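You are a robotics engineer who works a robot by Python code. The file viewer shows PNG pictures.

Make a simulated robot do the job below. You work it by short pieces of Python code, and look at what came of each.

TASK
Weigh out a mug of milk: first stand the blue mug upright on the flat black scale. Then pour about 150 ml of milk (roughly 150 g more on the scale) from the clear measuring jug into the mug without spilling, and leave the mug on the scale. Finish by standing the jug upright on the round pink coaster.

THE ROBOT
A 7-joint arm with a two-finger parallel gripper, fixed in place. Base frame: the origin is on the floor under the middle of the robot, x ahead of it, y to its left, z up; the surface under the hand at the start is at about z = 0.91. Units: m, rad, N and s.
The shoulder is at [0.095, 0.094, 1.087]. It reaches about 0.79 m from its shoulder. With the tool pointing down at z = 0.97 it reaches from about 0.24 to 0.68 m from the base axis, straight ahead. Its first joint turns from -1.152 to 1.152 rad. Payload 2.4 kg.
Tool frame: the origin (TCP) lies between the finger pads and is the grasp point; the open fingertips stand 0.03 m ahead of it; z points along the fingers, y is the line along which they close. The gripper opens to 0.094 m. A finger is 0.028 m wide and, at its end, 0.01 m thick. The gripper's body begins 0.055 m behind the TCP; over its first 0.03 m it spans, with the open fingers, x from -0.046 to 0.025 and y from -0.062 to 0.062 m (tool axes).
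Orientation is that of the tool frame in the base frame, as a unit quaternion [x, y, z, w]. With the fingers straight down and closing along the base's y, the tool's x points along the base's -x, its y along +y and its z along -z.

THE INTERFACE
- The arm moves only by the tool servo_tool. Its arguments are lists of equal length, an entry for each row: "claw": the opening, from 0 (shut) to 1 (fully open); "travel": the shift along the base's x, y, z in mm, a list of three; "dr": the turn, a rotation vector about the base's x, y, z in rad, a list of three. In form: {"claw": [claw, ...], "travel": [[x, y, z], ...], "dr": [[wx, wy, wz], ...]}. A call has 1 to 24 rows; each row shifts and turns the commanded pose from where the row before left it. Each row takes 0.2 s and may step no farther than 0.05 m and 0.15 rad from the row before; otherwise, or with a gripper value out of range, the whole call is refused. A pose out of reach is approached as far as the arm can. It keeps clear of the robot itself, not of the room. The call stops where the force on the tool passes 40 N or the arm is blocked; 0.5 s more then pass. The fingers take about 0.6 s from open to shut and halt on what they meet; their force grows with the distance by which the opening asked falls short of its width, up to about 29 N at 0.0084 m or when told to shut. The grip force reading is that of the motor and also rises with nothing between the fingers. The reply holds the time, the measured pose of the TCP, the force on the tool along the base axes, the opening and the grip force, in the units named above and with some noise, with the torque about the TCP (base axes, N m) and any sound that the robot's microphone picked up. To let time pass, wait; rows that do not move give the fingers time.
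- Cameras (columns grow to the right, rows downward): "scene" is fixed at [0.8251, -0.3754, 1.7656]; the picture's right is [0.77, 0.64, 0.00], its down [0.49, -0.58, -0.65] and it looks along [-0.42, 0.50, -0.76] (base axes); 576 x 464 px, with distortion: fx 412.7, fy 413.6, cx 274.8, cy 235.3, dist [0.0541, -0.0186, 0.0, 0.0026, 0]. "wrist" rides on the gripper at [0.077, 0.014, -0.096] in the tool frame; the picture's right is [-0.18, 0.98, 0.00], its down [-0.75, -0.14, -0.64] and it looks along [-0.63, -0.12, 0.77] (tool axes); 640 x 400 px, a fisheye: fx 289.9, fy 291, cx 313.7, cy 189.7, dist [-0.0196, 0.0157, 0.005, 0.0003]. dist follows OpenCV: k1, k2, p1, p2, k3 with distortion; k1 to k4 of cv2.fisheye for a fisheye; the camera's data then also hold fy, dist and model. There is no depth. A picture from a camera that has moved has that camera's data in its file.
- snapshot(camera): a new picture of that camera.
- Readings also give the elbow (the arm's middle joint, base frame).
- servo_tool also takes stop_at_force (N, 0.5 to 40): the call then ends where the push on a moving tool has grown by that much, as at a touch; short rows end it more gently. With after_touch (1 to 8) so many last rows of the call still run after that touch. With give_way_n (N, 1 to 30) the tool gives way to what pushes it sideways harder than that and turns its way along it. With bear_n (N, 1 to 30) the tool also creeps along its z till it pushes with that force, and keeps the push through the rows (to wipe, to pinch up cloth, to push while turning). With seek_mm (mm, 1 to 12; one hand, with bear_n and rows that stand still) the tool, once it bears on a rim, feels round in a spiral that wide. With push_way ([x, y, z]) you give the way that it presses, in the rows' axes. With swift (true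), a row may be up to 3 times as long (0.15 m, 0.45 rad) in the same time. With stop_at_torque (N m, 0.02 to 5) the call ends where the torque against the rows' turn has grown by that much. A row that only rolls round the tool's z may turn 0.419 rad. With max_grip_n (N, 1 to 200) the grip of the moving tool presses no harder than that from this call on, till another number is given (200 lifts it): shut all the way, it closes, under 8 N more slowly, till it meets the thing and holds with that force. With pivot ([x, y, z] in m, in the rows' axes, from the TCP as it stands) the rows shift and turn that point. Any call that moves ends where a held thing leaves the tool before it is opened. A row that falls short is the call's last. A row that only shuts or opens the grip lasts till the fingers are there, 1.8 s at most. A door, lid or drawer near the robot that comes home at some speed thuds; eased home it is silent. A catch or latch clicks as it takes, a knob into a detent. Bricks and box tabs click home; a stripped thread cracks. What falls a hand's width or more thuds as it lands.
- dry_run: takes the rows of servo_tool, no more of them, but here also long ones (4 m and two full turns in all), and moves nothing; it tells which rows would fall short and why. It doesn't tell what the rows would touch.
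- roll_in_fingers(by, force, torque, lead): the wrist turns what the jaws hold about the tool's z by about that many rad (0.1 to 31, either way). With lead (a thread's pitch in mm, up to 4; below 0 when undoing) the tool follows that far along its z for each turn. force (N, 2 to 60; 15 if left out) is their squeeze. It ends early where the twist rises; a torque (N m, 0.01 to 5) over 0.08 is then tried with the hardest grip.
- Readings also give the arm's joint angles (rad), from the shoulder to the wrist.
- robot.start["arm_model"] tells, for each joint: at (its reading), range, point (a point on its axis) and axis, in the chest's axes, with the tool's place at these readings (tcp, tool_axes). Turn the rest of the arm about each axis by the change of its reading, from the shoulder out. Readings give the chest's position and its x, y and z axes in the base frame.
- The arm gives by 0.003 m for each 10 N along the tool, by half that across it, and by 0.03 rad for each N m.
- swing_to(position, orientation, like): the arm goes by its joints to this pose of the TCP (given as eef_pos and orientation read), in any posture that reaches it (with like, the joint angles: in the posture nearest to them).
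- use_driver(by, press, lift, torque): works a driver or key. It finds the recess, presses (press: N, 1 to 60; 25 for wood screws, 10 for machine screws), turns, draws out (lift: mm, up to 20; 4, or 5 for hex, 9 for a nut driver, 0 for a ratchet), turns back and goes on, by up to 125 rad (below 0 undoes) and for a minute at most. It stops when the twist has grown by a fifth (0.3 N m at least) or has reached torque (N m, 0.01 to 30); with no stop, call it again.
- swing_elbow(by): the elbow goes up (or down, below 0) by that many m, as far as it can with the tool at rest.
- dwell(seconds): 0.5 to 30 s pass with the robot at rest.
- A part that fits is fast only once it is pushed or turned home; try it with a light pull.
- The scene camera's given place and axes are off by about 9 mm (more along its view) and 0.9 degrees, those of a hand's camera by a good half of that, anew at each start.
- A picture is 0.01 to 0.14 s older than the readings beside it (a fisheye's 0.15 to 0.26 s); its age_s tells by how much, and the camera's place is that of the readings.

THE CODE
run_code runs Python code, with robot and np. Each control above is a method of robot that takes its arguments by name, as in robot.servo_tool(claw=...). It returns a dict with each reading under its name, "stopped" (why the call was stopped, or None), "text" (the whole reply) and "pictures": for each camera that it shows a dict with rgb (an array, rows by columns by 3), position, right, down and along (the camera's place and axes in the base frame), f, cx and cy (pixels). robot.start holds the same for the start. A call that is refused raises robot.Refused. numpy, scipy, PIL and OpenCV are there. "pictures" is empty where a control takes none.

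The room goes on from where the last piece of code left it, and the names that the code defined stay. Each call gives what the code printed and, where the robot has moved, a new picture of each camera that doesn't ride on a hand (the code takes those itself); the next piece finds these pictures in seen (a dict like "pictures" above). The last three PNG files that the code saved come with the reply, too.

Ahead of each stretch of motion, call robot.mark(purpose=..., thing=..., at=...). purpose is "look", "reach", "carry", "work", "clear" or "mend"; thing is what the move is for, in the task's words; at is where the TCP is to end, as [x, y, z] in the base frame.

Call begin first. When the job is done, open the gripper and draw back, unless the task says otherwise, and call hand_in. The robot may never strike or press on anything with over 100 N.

Request:
begin()

```text
The code runs in /workdir/runs/start0.
time_s: 0.0
eef_pos: [0.2553, 0.3238, 1.2949]
orientation: [0.001, 1.0, 0.001, 0.0]
contact_force: [-0.5, 0.5, -0.3]
ft_torque: [-0.03, 0.0, 0.01]
width: 0.0943
grasp_force: 0.0
joint angles: [-0.778, -0.18, -0.017, 1.384, 0.0, 1.775, 0.958]
elbow: [0.1089, 0.1138, 1.4103]
chest position: [-0.0001, 0.0004, 1.1196]
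chest axes: [[1.0, 0.0, 0.0], [0.0, 1.0, 0.0], [0.0, 0.0, 1.0]]
at 0 s; pictures: scene
```

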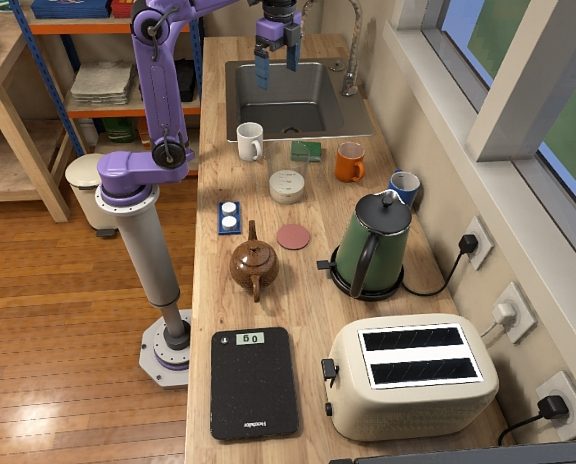

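```python
from PIL import Image
import cv2, json
print({k:v for k,v in robot.start.items() if k not in('pictures','text')})
s=robot.snapshot(camera='scene'); w=robot.snapshot(camera='wrist')
ps=s['pictures']['scene']; pw=w['pictures']['wrist']
print({k:v for k,v in ps.items() if k!='rgb'})
print({k:v for k,v in pw.items() if k!='rgb'})
def save(img,name,box=None,sc=2):
    im=Image.fromarray(img)
    if box: im=im.crop(box)
    im=im.resize((int(im.width*sc),int(im.height*sc)),Image.BICUBIC); im.save(name)
save(ps['rgb'],'a.png',None,2.4)
save(ps['rgb'],'b.png',(200,100,440,310),5)
save(pw['rgb'],'c.png',None,2)
```

```text
{'stopped': None, 'time_s': 0.0, 'eef_pos': [0.2553, 0.3238, 1.2949], 'orientation': [0.001, 1.0, 0.001, 0.0], 'contact_force': [-0.5, 0.5, -0.3], 'ft_torque': [-0.03, 0.0, 0.01], 'width': 0.0943, 'grasp_force': 0.0, 'joint angles': [-0.778, -0.18, -0.017, 1.384, 0.0, 1.775, 0.958], 'elbow': [0.1089, 0.1138, 1.4103], 'chest position': [-0.0001, 0.0004, 1.1196], 'chest axes': [[1.0, 0.0, 0.0], [0.0, 1.0, 0.0], [0.0, 0.0, 1.0]], 'arm_model': {'at': [-0.77877, -0.17907, -0.01763, 1.38352, 0.0, 1.77552, 0.95836], 'range': [[-1.11701, 1.11701], [-2.25147, 2.25147], [-1.46608, 2.05949], [0.03491, 2.56563], [-2.86234, 2.86234], [-2.00713, 2.00713], [-3.00197, 3.00197]], 'point': [[0.0, 0.0, -0.113], [0.0954, 0.0941, -0.033], [0.0954, 0.0941, 0.0], [0.1077, 0.1116, 0.2916], [0.153, 0.1761, 0.3351], [0.256, 0.3225, 0.3723], [0.256, 0.3225, 0.3093]], 'axis': [[0.0, 0.0, -1.0], [0.0, 0.0, -1.0], [-0.818, 0.5753, 0.0], [-0.818, 0.5753, 0.0], [0.5632, 0.8009, 0.2035], [-0.818, 0.5752, 0.0], [0.0001, 0.0002, -1.0]], 'slides': [False, False, False, False, False, False, False], 'tcp': [0.256, 0.3225, 0.1743], 'tool_axes': [[-1.0, 0.0004, -0.0001], [0.0004, 1.0, 0.0002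], [0.0001, 0.0002, -1.0]]}}
{'position': array([ 0.8251, -0.3754,  1.7656]), 'right': array([0.7652, 0.6438, 0.    ]), 'down': array([ 0.4905, -0.5831, -0.6476]), 'along': array([-0.4169,  0.4956, -0.7619]), 'f': 412.7, 'cx': 274.8, 'cy': 235.3, 'fy': 413.6, 'dist': array([ 0.0541, -0.0186,  0.    ,  0.0026,  0.    ]), 'model': 'radial', 'age_s': 0.098}
{'position': array([0.1797, 0.3374, 1.3898]), 'right': array([ 0.1843,  0.9828, -0.001 ]), 'down': array([ 0.7533, -0.1406,  0.6425]), 'along': array([ 0.6314, -0.1191, -0.7663]), 'f': 289.9, 'cx': 313.7, 'cy': 189.7, 'fy': 291.0, 'dist': array([-0.0196,  0.0157,  0.005 ,  0.0003]), 'model': 'fisheye', 'age_s': 0.197}
at 0 s; pictures: a.png, b.png, c.png
```

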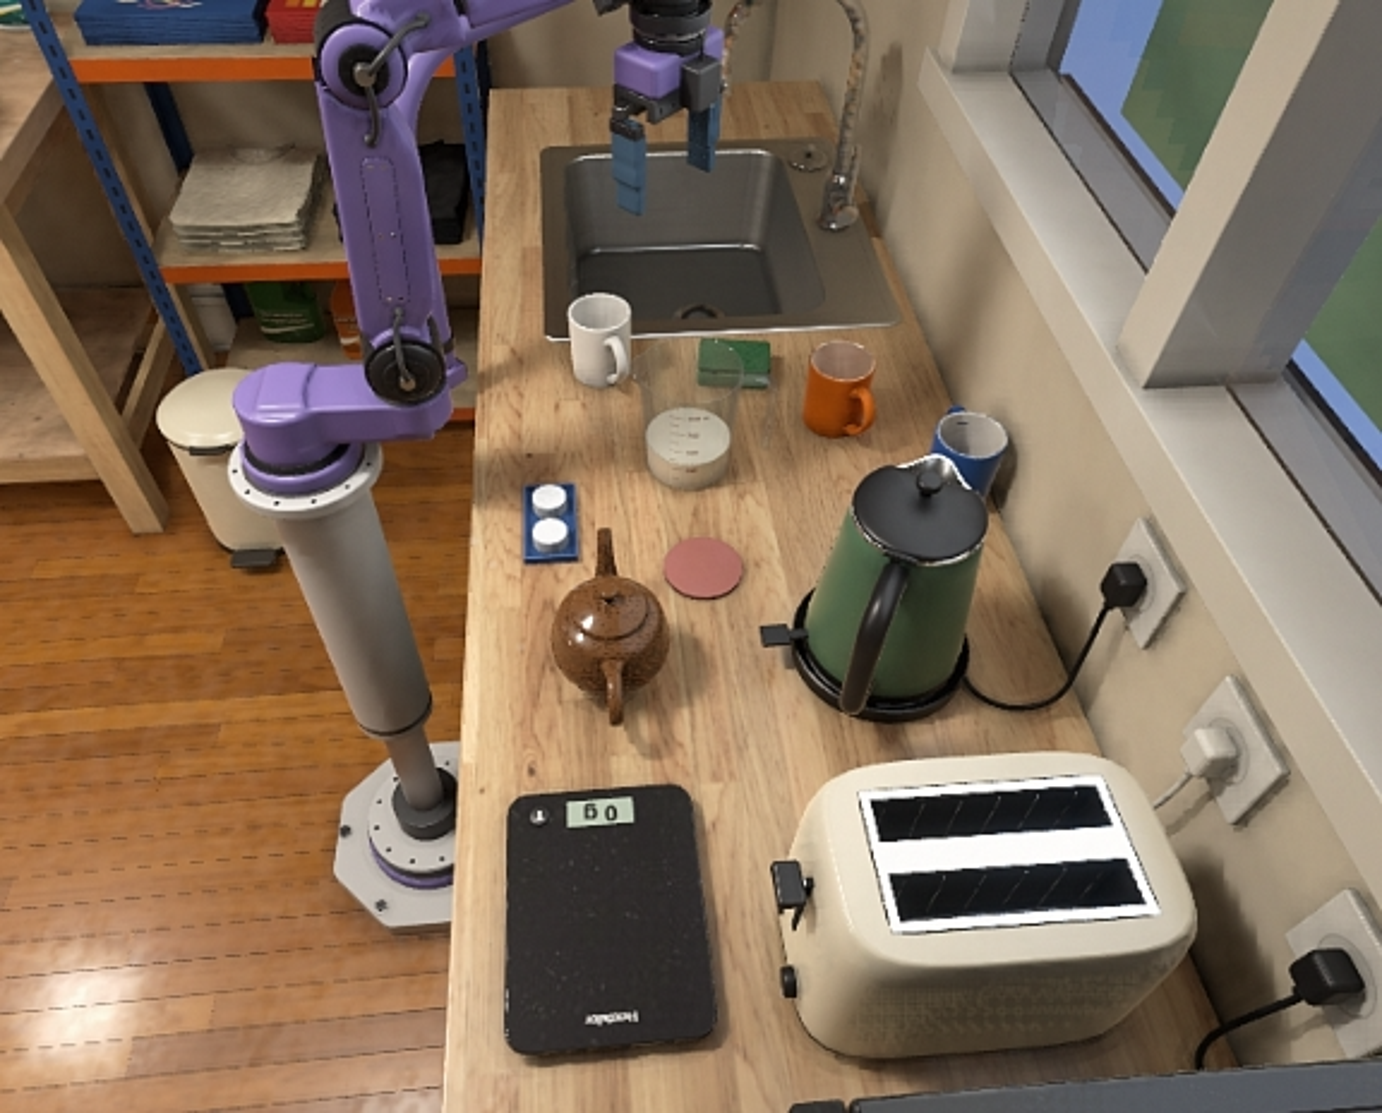

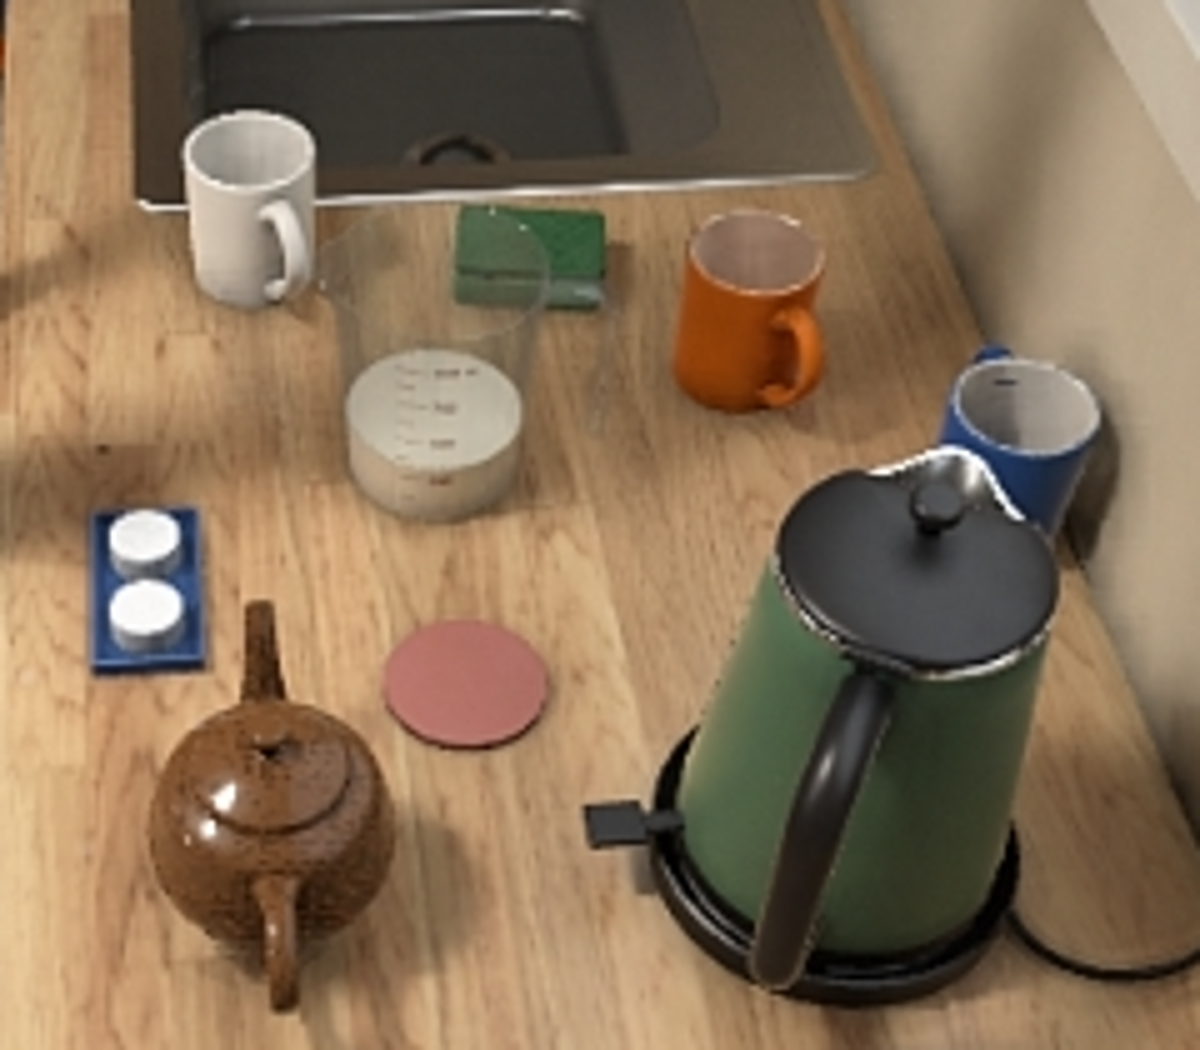

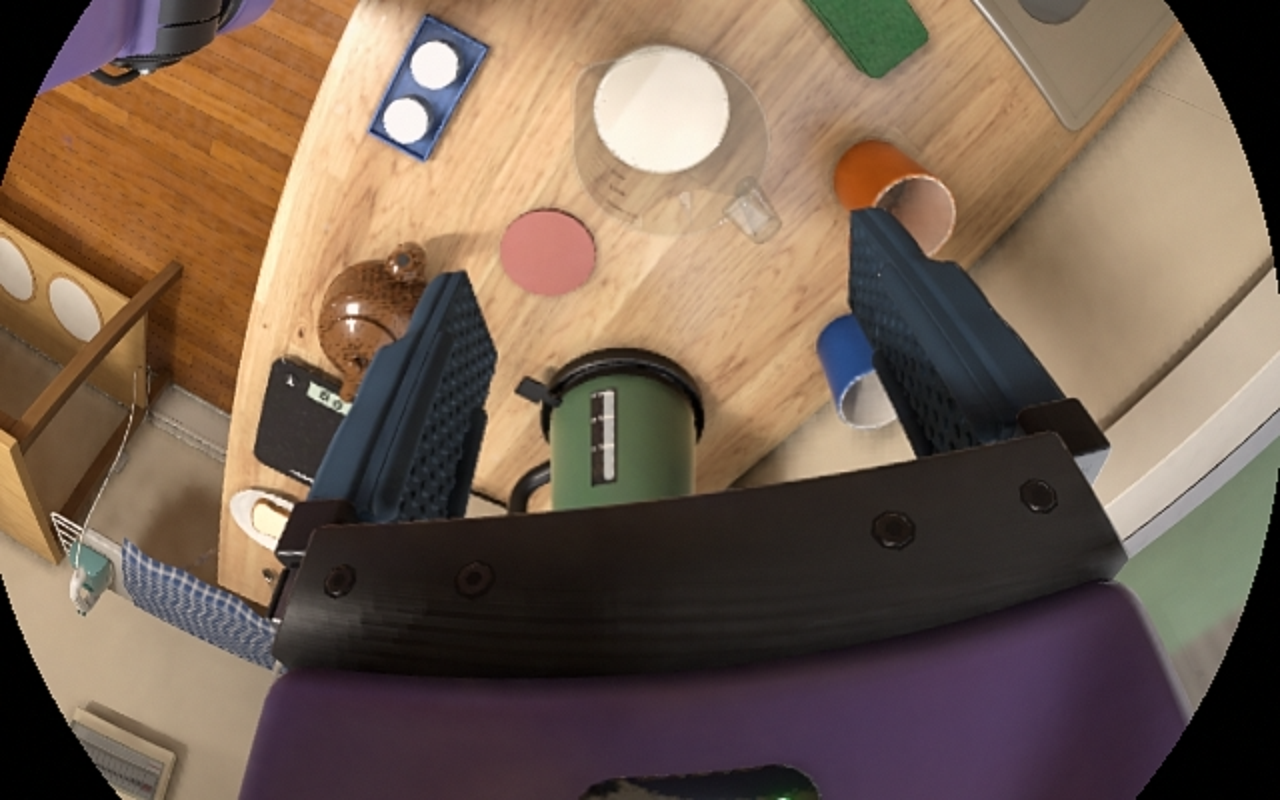

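```python
from scipy.spatial.transform import Rotation as Rot
from scipy.optimize import least_squares
from PIL import ImageDraw
def KD(p):
    K=np.array([[p['f'],0,p['cx']],[0,p['fy'],p['cy']],[0,0,1.]]); return K,np.array(p['dist'],float)
def Rm(p): return np.array([p['right'],p['down'],p['along']]).T
def ray(p,uv):
    K,D=KD(p); uv=np.array(uv,float).reshape(-1,1,2)
    n=(cv2.fisheye.undistortPoints(uv,K,D) if p['model']=='fisheye' else cv2.undistortPoints(uv,K,D)).reshape(-1,2)
    d=np.c_[n,np.ones(len(n))]@Rm(p).T
    return d/np.linalg.norm(d,axis=1,keepdims=True)
def onz(p,uv,z):
    d=ray(p,uv); t=(z-p['position'][2])/d[:,2]; return p['position']+d*t[:,None]
def proj(p,X):
    X=np.array(X,float).reshape(-1,3); c=(X-p['position'])@Rm(p); K,D=KD(p)
    if p['model']=='fisheye':
        r=np.hypot(c[:,0],c[:,1]); th=np.arctan2(r,c[:,2]); td=th*(1+D[0]*th**2+D[1]*th**4+D[2]*th**6+D[3]*th**8)
        return np.c_[K[0,0]*td*c[:,0]/r+K[0,2],K[1,1]*td*c[:,1]/r+K[1,2]]
    return cv2.projectPoints(c,np.zeros(3),np.zeros(3),K,D)[0].reshape(-1,2)
def tri(obs):
    A=np.zeros((3,3));b=np.zeros(3)
    for p,uv in obs:
        d=ray(p,uv)[0];M=np.eye(3)-np.outer(d,d);A+=M;b+=M@p['position']
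    X=np.linalg.solve(A,b)
    return X,[np.round(proj(p,X)[0]-uv,1) for p,uv in obs]
def avg(cam,n=6):
    L=[robot.snapshot(camera=cam)['pictures'][cam] for i in range(n)]
    p=dict(L[-1]); p['rgb']=np.mean([l['rgb'] for l in L],0).round().astype(np.uint8)
    for k in('position','right','down','along'): p[k]=np.mean([l[k] for l in L],0)
    return p
def crop(p,name,box,sc,grid=10,pts=None,gain=1):
    img=p['rgb']
    im=Image.fromarray(img).crop(box)
    if gain!=1:
        a=np.array(im).astype(float); m=a.mean((0,1)); im=Image.fromarray(np.clip((a-m)*gain+m,0,255).astype(np.uint8))
    im=im.resize((int(im.width*sc),int(im.height*sc)),Image.BICUBIC); d=ImageDraw.Draw(im)
    if grid:
        for x in range(-(-box[0]//grid)*grid,box[2],grid):
            X=(x-box[0]+.5)*sc; d.line([X,0,X,8],fill=(255,0,0)); d.text((X+2,8),str(x),fill=(255,255,0))
        for y in range(-(-box[1]//grid)*grid,box[3],grid):
            Y=(y-box[1]+.5)*sc; d.line([0,Y,8,Y],fill=(255,0,0)); d.text((10,Y-4),str(y),fill=(255,255,0))
    if pts is not None:
        for u,v in pts:
            X=(u-box[0]+.5)*sc;Y=(v-box[1]+.5)*sc; d.ellipse([X-1.5,Y-1.5,X+1.5,Y+1.5],fill=(255,0,255))
    im.save(name)
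S0=avg('scene',8);W0=avg('wrist',8)
print(robot.snapshot(camera='scene')['text'])
crop(S0,'a.png',(250,130,340,215),12,gain=1.6)
crop(W0,'b.png',(270,10,410,135),8,gain=1.6)
crop(S0,'c.png',(370,155,440,225),12)
```

```text
taken
at 0 s; pictures: a.png, b.png, c.png
```

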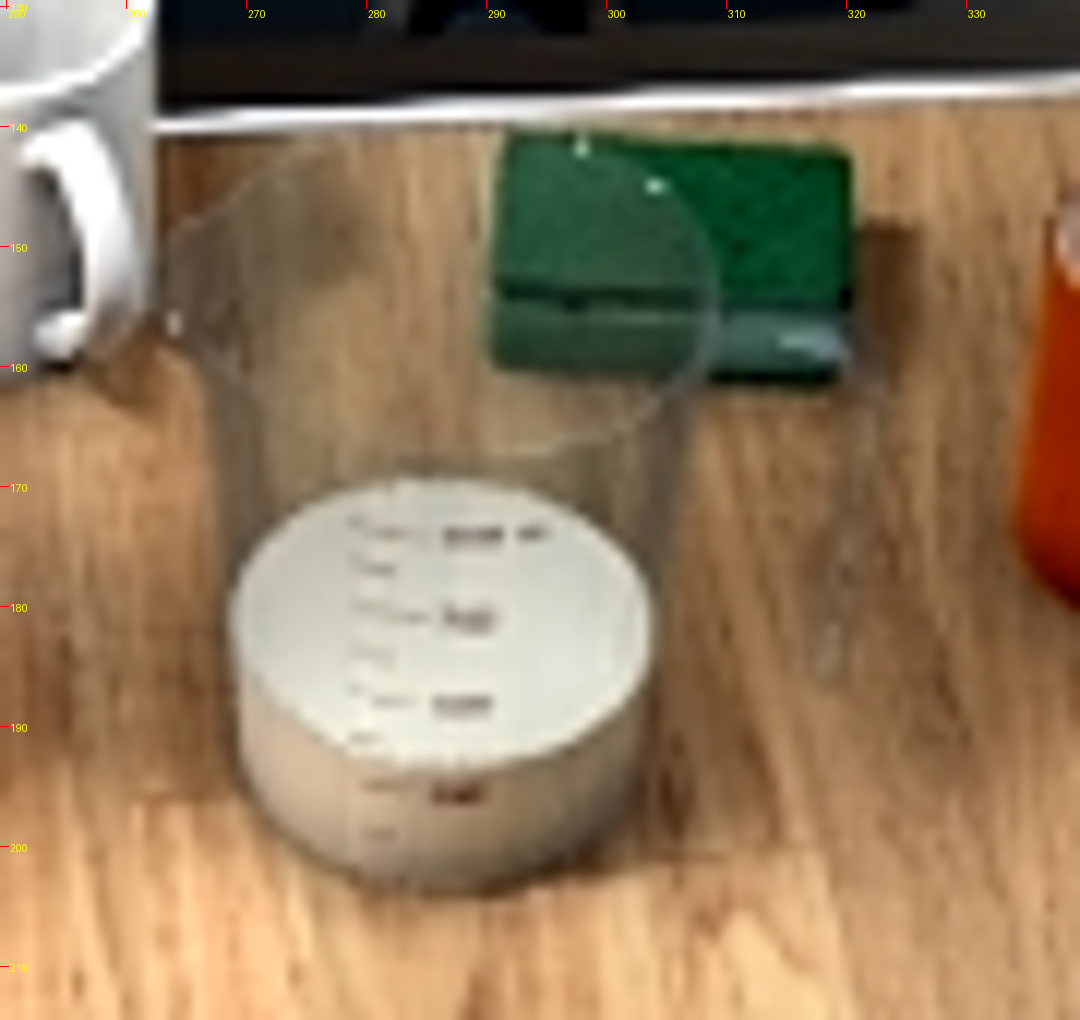

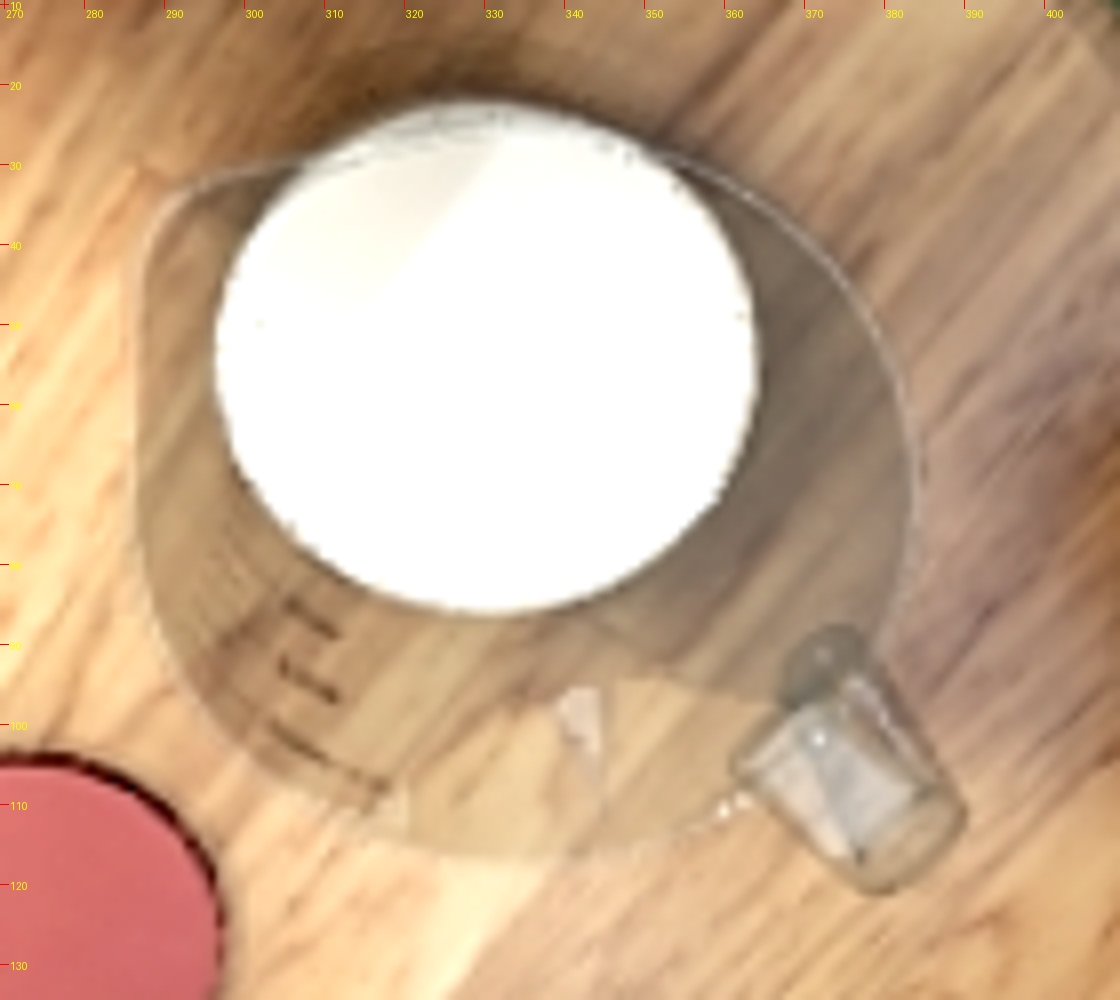

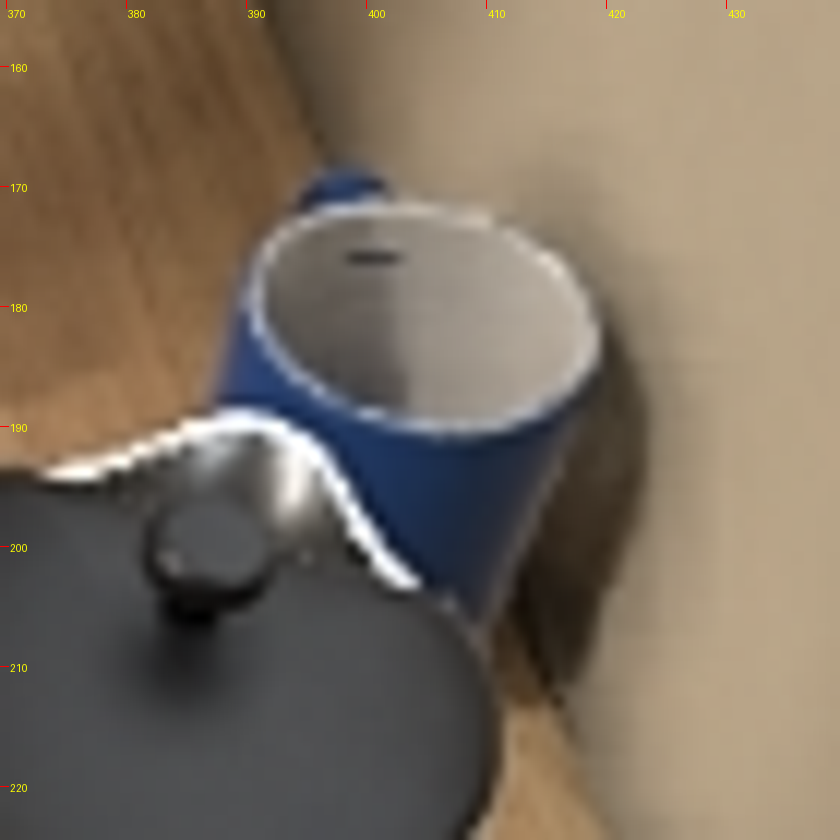

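```python
crop(W0,'a.png',(170,0,330,160),7)
crop(S0,'b.png',(205,190,325,310),9)
crop(W0,'c.png',(390,0,560,225),5)
```

```text
at 0 s; pictures: a.png, b.png, c.png
```

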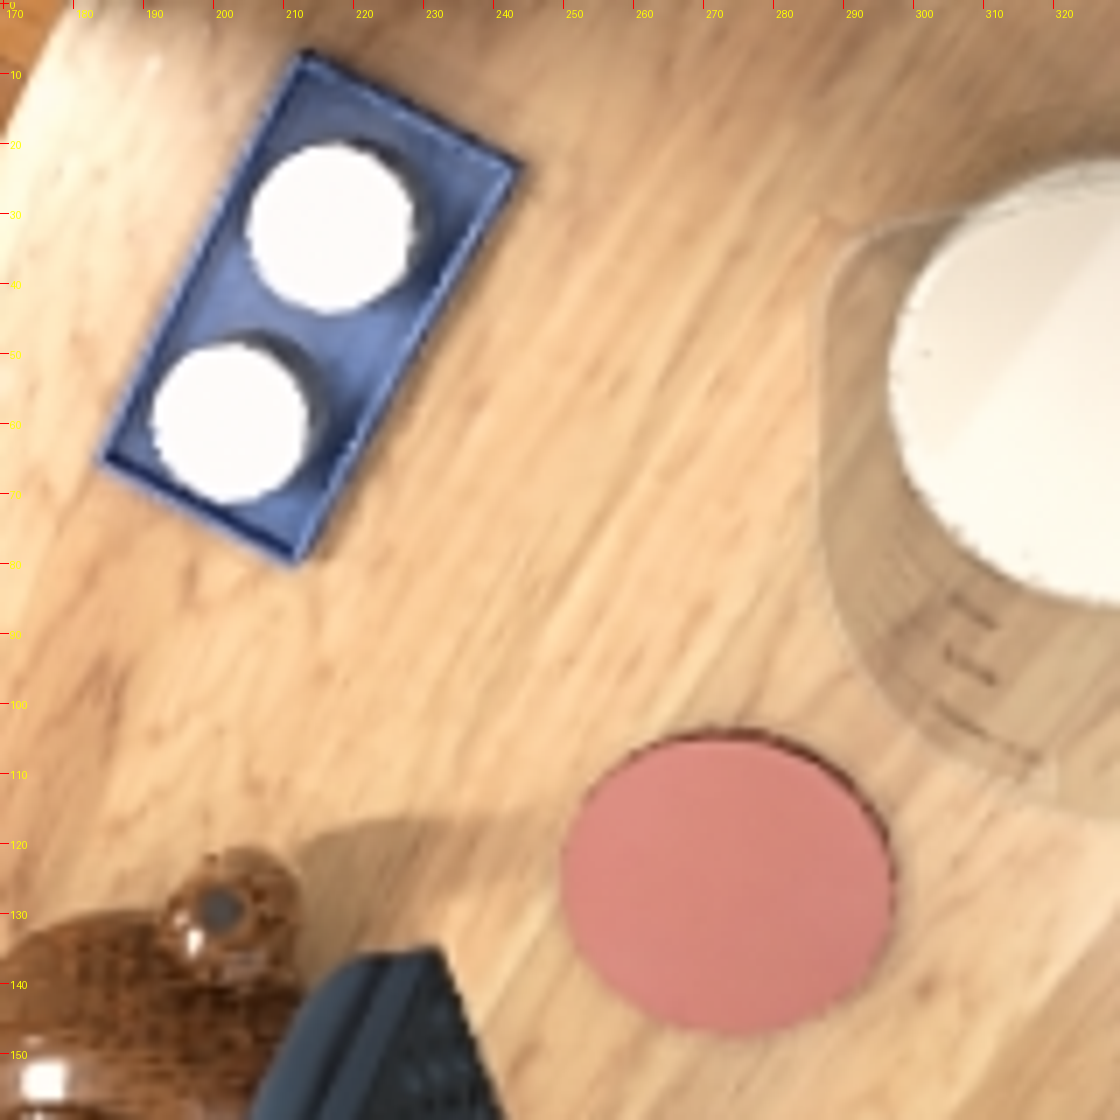

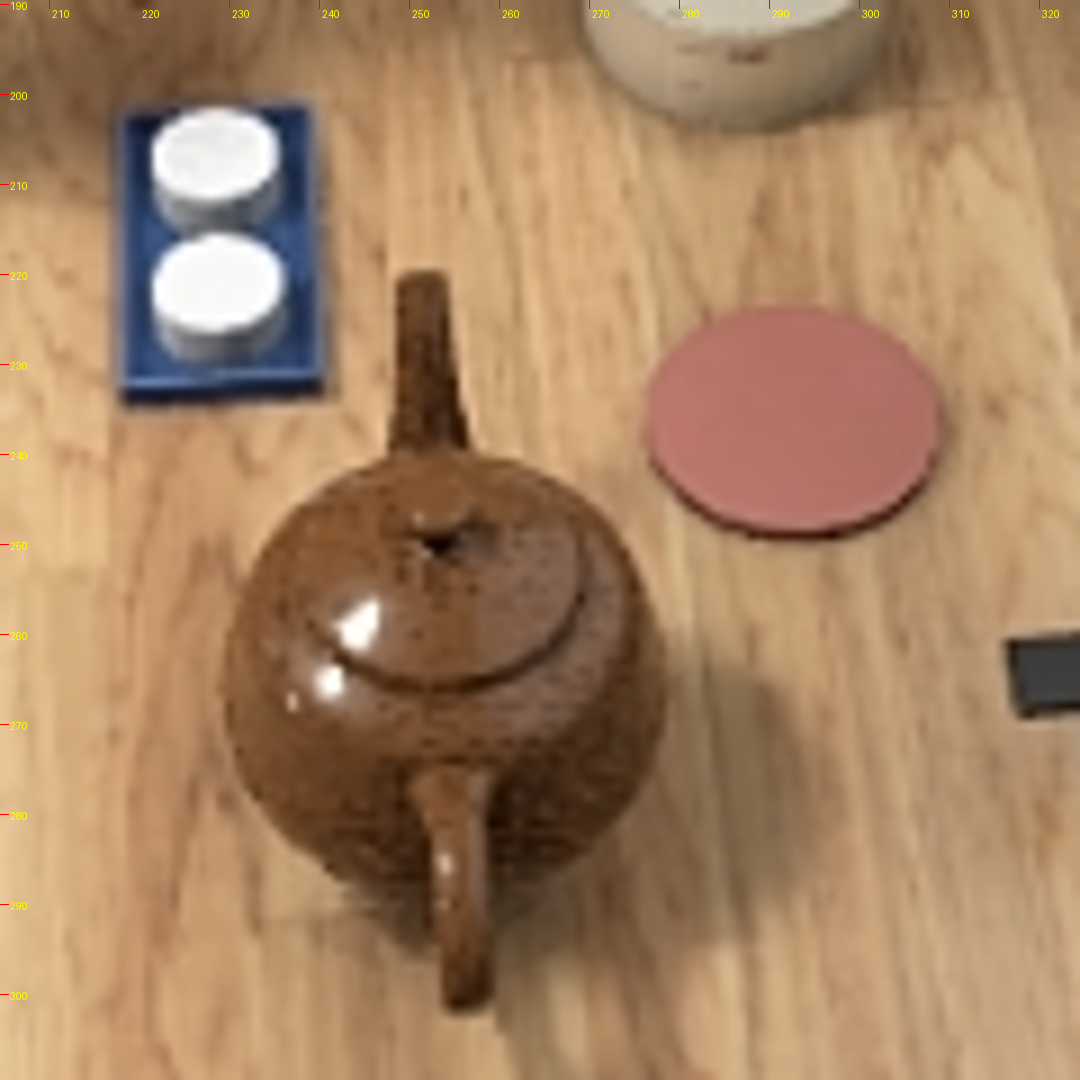

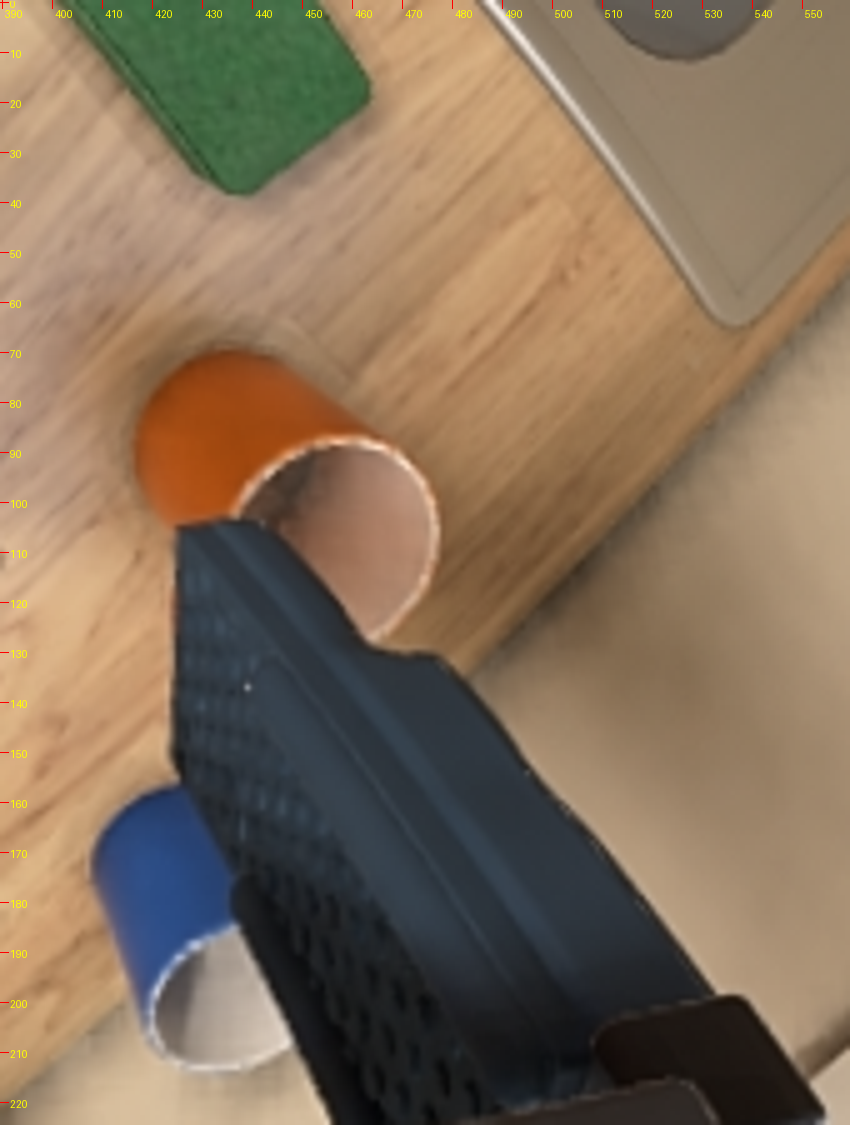

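```python
np.set_printoptions(precision=4,suppress=True,linewidth=150)
pairs={'coaster':((292.7,235.8),(273.4,126.3)),
'tab1':((228.5,206.5),(216.7,32)),'tab2':((228.8,221),(202.3,60)),
'trayA':((217.8,202),(212.7,7)),'trayB':((239,201.2),(244,23)),'trayC':((240.3,230.8),(211.7,80)),'trayD':((218,232),(183.7,65.3)),
'milk':((286.2,181.2),(330.2,54.3)),'orange':((351,150.3),(456.5,108.5)),'blue':((404.9,181),(436.5,198.5)),
'spout':((251.4,220),(201,129.5)),'jugspout':((262.5,154.5),(289.5,35)),'sinkc':((374,134.5),(537,64))}
for k,(a,b) in pairs.items(): print(k,*tri([(S0,a),(W0,b)]))
for k,uv in {'scaleTL':(211,332),'scaleTR':(288,326),'scaleBR':(300,433),'scaleBL':(210,440)}.items(): print(k,onz(S0,uv,0.93))
for k,uv in {'edge1':(203,40),'edge2':(186,460),'wall1':(395,165),'wall2':(416,213),'wall3':(510,440),'wall0':(342,36)}.items(): print(k,onz(S0,uv,0.91))
def tool2base(r,P):
    return np.array(r['eef_pos'])+Rot.from_quat(r['orientation']).apply(P)
tips=[[x,y,0.03] for x in(-.014,.014) for y in(-.047,-.057,.047,.057)]
T=tool2base(robot.start,tips)
crop(S0,'a.png',(240,0,320,100),11,pts=proj(S0,T))
crop(W0,'b.png',(180,80,520,260),4,grid=20,pts=proj(W0,T))
crop(S0,'c.png',(200,315,320,450),8)
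```

```text
coaster [0.4023 0.2136 0.9151] [array([ 2.7, -0.5]), array([-3.3, -2.1])]
tab1 [0.206  0.1696 0.9298] [array([2.8, 0.3]), array([-4. , -2.3])]
tab2 [0.2447 0.1306 0.9295] [array([2.8, 0.3]), array([-3.7, -2.1])]
trayA [0.1626 0.1702 0.9183] [array([3.1, 0.5]), array([-4.5, -2.7])]
trayB [0.2051 0.2132 0.9175] [array([2.9, 0.2]), array([-4.2, -2.6])]
trayC [0.2863 0.1311 0.9198] [array([2.7, 0.1]), array([-3.5, -2. ])]
trayD [0.2443 0.0888 0.9197] [array([3. , 0.4]), array([-3.8, -2.1])]
milk [0.2789 0.3369 0.955 ] [array([ 2.6, -0.6]), array([-4.3, -2.8])]
orange [0.3714 0.5175 1.0065] [array([ 1.9, -1.4]), array([-3.5, -2.4])]
blue [0.5549 0.4978 1.0062] [array([ 1.5, -1.3]), array([-2.1, -1.6])]
spout [0.3382 0.1229 1.0068] [array([ 2.6, -0. ]), array([-3.5, -1.9])]
jugspout [0.2251 0.2952 1.0481] [array([ 2.3, -0.2]), array([-4.5, -2.9])]
sinkc [0.3299 0.7429 0.9183] [array([ 1.8, -1.8]), array([-3.3, -2. ])]
scaleTL [[ 0.44  -0.137  0.93 ]]
scaleTR [[ 0.5612 -0.0161  0.93  ]]
scaleBR [[ 0.716  -0.1731  0.93  ]]
scaleBL [[ 0.5956 -0.2901  0.93  ]]
edge1 [[-0.6235  0.8473  0.91  ]]
edge2 [[ 0.5803 -0.3396  0.91  ]]
wall1 [[0.4598 0.6471 0.91  ]]
wall2 [[0.6091 0.5012 0.91  ]]
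wall3 [[1.0189 0.0794 0.91  ]]
wall0 [[-0.1695  1.2756  0.91  ]]
at 0 s; pictures: a.png, b.png, c.png
```

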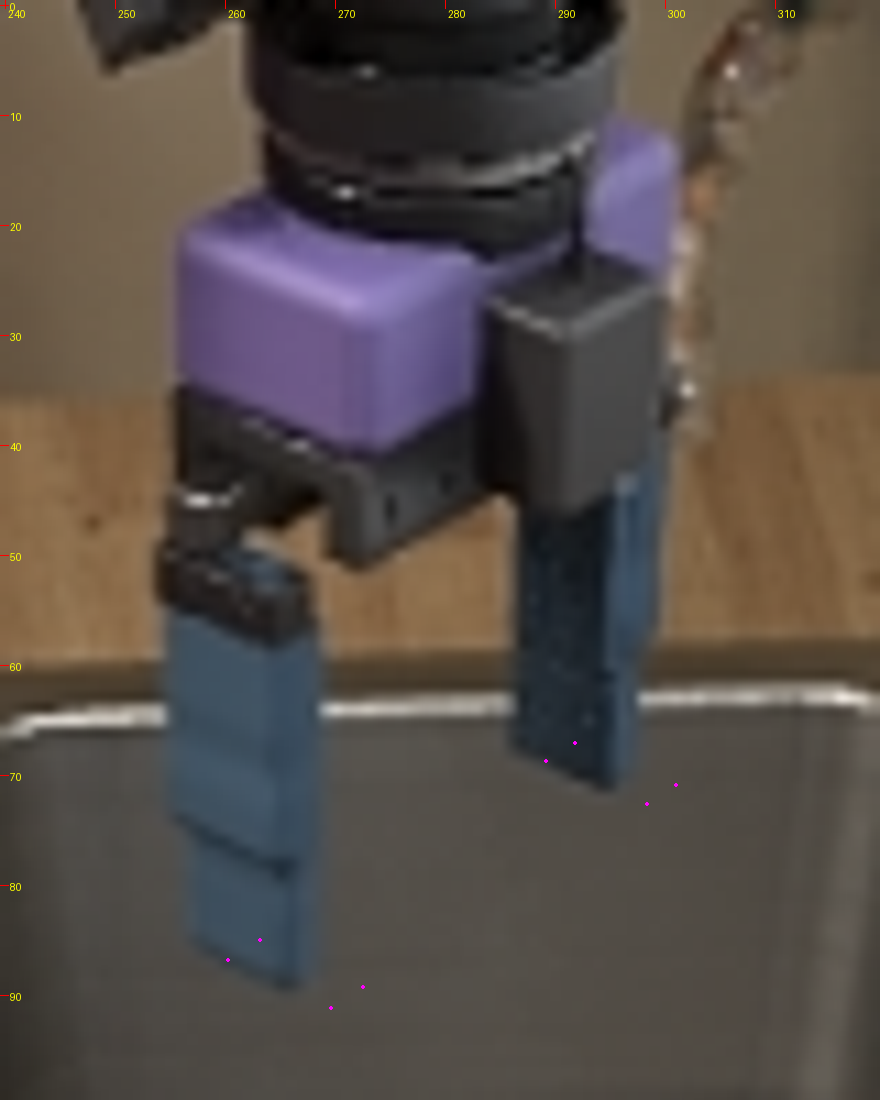

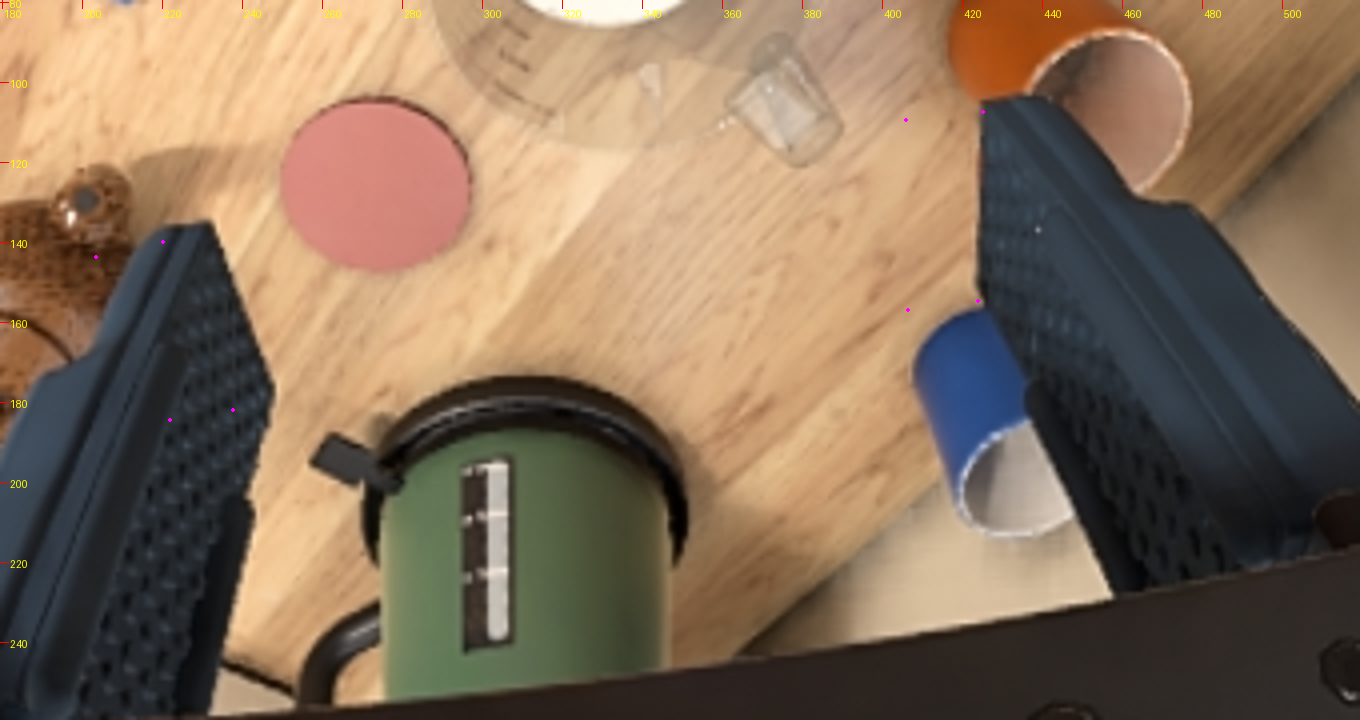

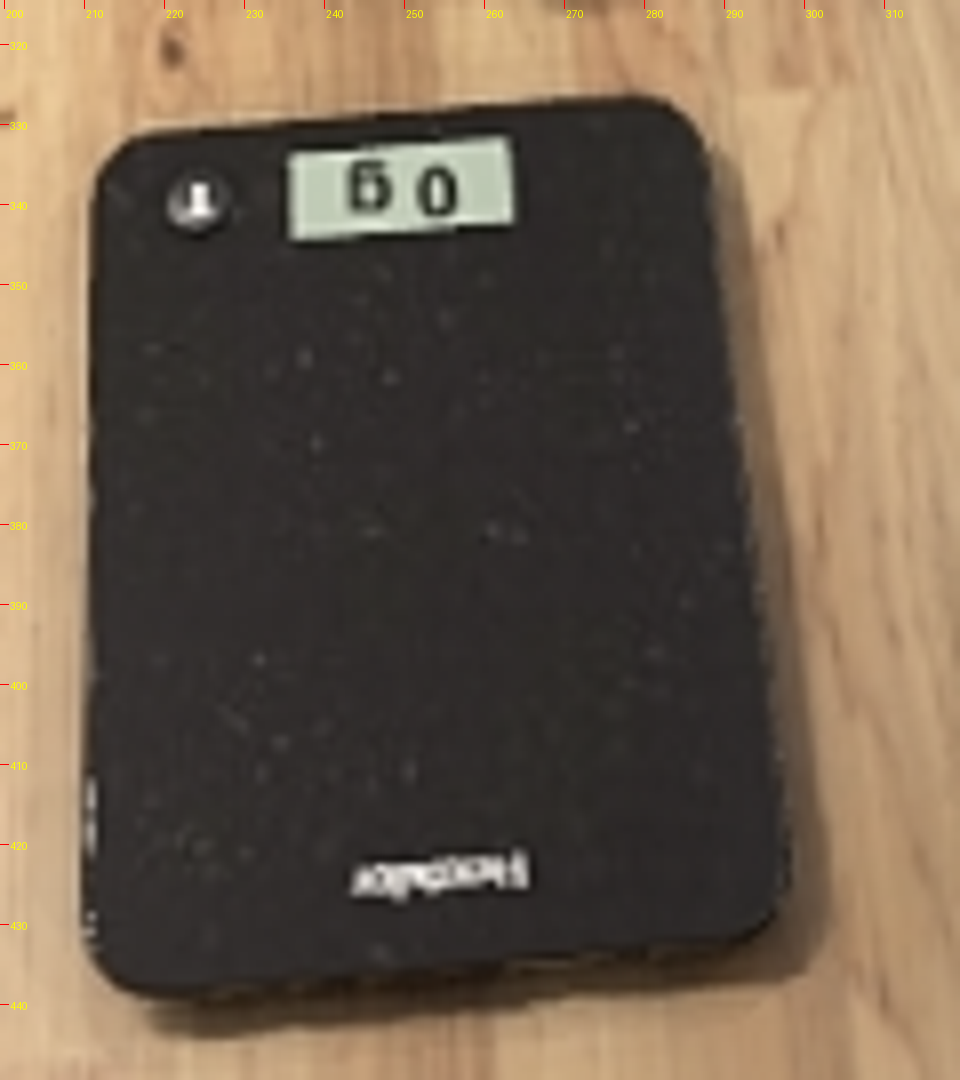

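```python
W0['tcp']=np.array(robot.start['eef_pos']); W0['R']=Rot.from_quat(robot.start['orientation']).as_matrix()
def adj(p,x):
    q=dict(p); R=Rm(p)
    q['position']=p['position']+R@x[:3]; R2=R@Rot.from_rotvec(x[3:6]).as_matrix()
    q['right'],q['down'],q['along']=R2.T; return q
views={'S':S0,'W0':W0}
obs={k:{'S':a,'W0':b} for k,(a,b) in pairs.items() if k not in('blue','jugspout','sinkc','orange')}
obs['orange']={'S':(351.2,150.4),'W0':(456.5,108.7)}
obs['lever1']={'S':(316.3,260.6),'W0':(261.5,187)}
obs['lever2']={'S':(317.5,269.2),'W0':(256.5,195)}
obs['button']={'S':(224.2,339.7),'W0':(145.5,190.5)}
# known points: (view, tool pose, tool point, pixel)
hw=0.0475
known=[('W0',W0,(.013,hw,.03),(425,104.5)),('W0',W0,(-.013,hw,.03),(423.7,151)),('W0',W0,(.013,-hw,.03),(232,135)),('W0',W0,(-.013,-hw,.03),(248,176)),
('S',W0,(.013,hw,.03),(286,67.3)),('S',W0,(-.013,hw,.03),(294.7,71.3)),('S',W0,(.013,-hw-.009,.03),(256.8,85.2)),('S',W0,(-.013,-hw-.009,.03),(265.5,89.6))]
zpri={'coaster':(0.914,0.004)}
def bundle(verbose=True):
    global XS,XW,PT
    keys=list(obs)
    X0=[tri([(views[v],uv) for v,uv in obs[k].items()])[0] for k in keys]
    def res(x):
        V={v:adj(p,x[:6] if v.startswith('S') else x[6:12]) for v,p in views.items()}
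        r=[x[:3]/[.006,.006,.009],x[3:6]/.011,x[6:9]/.004,x[9:12]/.007]
        for i,k in enumerate(keys):
            X=x[12+3*i:15+3*i]
            for v,uv in obs[k].items(): r.append((proj(V[v],X)[0]-uv)/(0.5 if v[0]=='S' else 0.8))
            if k in zpri: r.append([(X[2]-zpri[k][0])/zpri[k][1]])
        for v,T,P,uv in known: r.append((proj(V[v],T['tcp']+T['R']@np.array(P))[0]-uv)/(0.8 if v[0]=='S' else 2))
        return np.concatenate(r)
    o=least_squares(res,np.r_[np.zeros(12),np.ravel(X0)],loss='soft_l1',x_scale=0.01)
    XS,XW=o.x[:6],o.x[6:12]; PT={k:o.x[12+3*i:15+3*i] for i,k in enumerate(keys)}
    if verbose:
        print('XS',XS,'XW',XW,'cost',o.cost)
        for k in keys: print(k,PT[k],[np.round(proj(C(v),PT[k])[0]-uv,1) for v,uv in obs[k].items()])
        print([np.round(proj(C(v),T['tcp']+T['R']@np.array(P))[0]-uv,1) for v,T,P,uv in known])
def C(v):
    p=views[v] if isinstance(v,str) else v
    return adj(p,XW if p['model']=='fisheye' else XS)
bundle()
U=np.array([1,-1,0])/2**.5; V_=np.array([1,1,0])/2**.5
def uvz(X): X=np.array(X).reshape(-1,3); return np.c_[X@U,X@V_,X[:,2]]
S=C('S');W=C('W0')
for k in('blue','jugspout'): print(k,*tri([(S,pairs[k][0]),(W,pairs[k][1])]))
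print('wall',uvz(onz(S,[(395,165),(416,213),(510,440),(342,36)],0.91)),uvz(onz(W,[(365,242),(483,135),(590,20)],0.91)))
print('edge',uvz(onz(S,[(203,40),(186,460)],0.91)),uvz(onz(W,[(180,0),(111,250)],0.91)))
print('mug rim',onz(S,[(404.9,181),(390.2,179),(419.5,182.5),(398,169.5),(400.5,176)],1.005))
crop(S0,'a.png',(370,0,576,260),4.5,grid=20)
crop(W0,'b.png',(460,0,640,360),3.2,grid=20)
crop(W0,'c.png',(0,100,200,400),4,grid=20)
```

```text
XS [-0.0001  0.0002  0.0021 -0.0023  0.0095 -0.0011] XW [-0.0075  0.0028  0.0034  0.0017 -0.0013 -0.0025] cost 4.680986820961564
coaster [0.4087 0.2103 0.9162] [array([-0. ,  0.1]), array([ 0.1, -0.1])]
tab1 [0.2136 0.1671 0.9334] [array([0., 0.]), array([-0., -0.])]
tab2 [0.2518 0.1284 0.933 ] [array([-0., -0.]), array([0., 0.])]
trayA [0.1709 0.168  0.9225] [array([0.4, 0.1]), array([-0.5, -0.3])]
trayB [0.2127 0.2103 0.9206] [array([0.1, 0. ]), array([-0.1, -0.1])]
trayC [0.293  0.1287 0.9229] [array([-0.1, -0. ]), array([0.1, 0.1])]
trayD [0.2512 0.0871 0.9235] [array([0.2, 0. ]), array([-0.3, -0.2])]
milk [0.2861 0.3334 0.955 ] [array([-0.,  0.]), array([0., 0.])]
spout [0.3442 0.1205 1.0091] [array([-0.2, -0. ]), array([0.3, 0.1])]
orange [0.3797 0.5166 1.0021] [array([-0.,  0.]), array([0.1, 0. ])]
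lever1 [0.5182 0.1611 0.9504] [array([-0.3,  0.1]), array([0.7, 0.4])]
lever2 [0.5359 0.1433 0.9497] [array([ 0., -0.]), array([-0., -0.])]
button [ 0.486  -0.1284  0.9355] [array([0.1, 0. ]), array([-0.3, -0.1])]
[array([-1.1,  1.1]), array([-0.8, -0.4]), array([ 0.6, -0. ]), array([ 0.2, -0.3]), array([-0.1, -0. ]), array([-0.2, -0.4]), array([0.2, 0. ]), array([ 0.2, -0.3])]
blue [0.5631 0.4953 1.004 ] [array([-0.4,  0.3]), array([0.5, 0.4])]
jugspout [0.2324 0.2916 1.0492] [array([-0.4, -0. ]), array([0.8, 0.5])]
wall [[-0.1275  0.794   0.91  ]
 [ 0.0804  0.7956  0.91  ]
 [ 0.6678  0.785   0.91  ]
 [-1.01    0.7966  0.91  ]] [[ 0.2971  0.7965  0.91  ]
 [-0.0975  0.795   0.91  ]
 [-0.4665  0.7974  0.91  ]]
edge [[-1.0206  0.1764  0.91  ]
 [ 0.6518  0.1784  0.91  ]] [[0.019  0.1785 0.91  ]
 [0.838  0.1704 0.91  ]]
mug rim [[0.5637 0.4961 1.005 ]
 [0.5295 0.4779 1.005 ]
 [0.5963 0.5156 1.005 ]
 [0.5264 0.5259 1.005 ]
 [0.5448 0.5064 1.005 ]]
at 0 s; pictures: a.png, b.png, c.png
```

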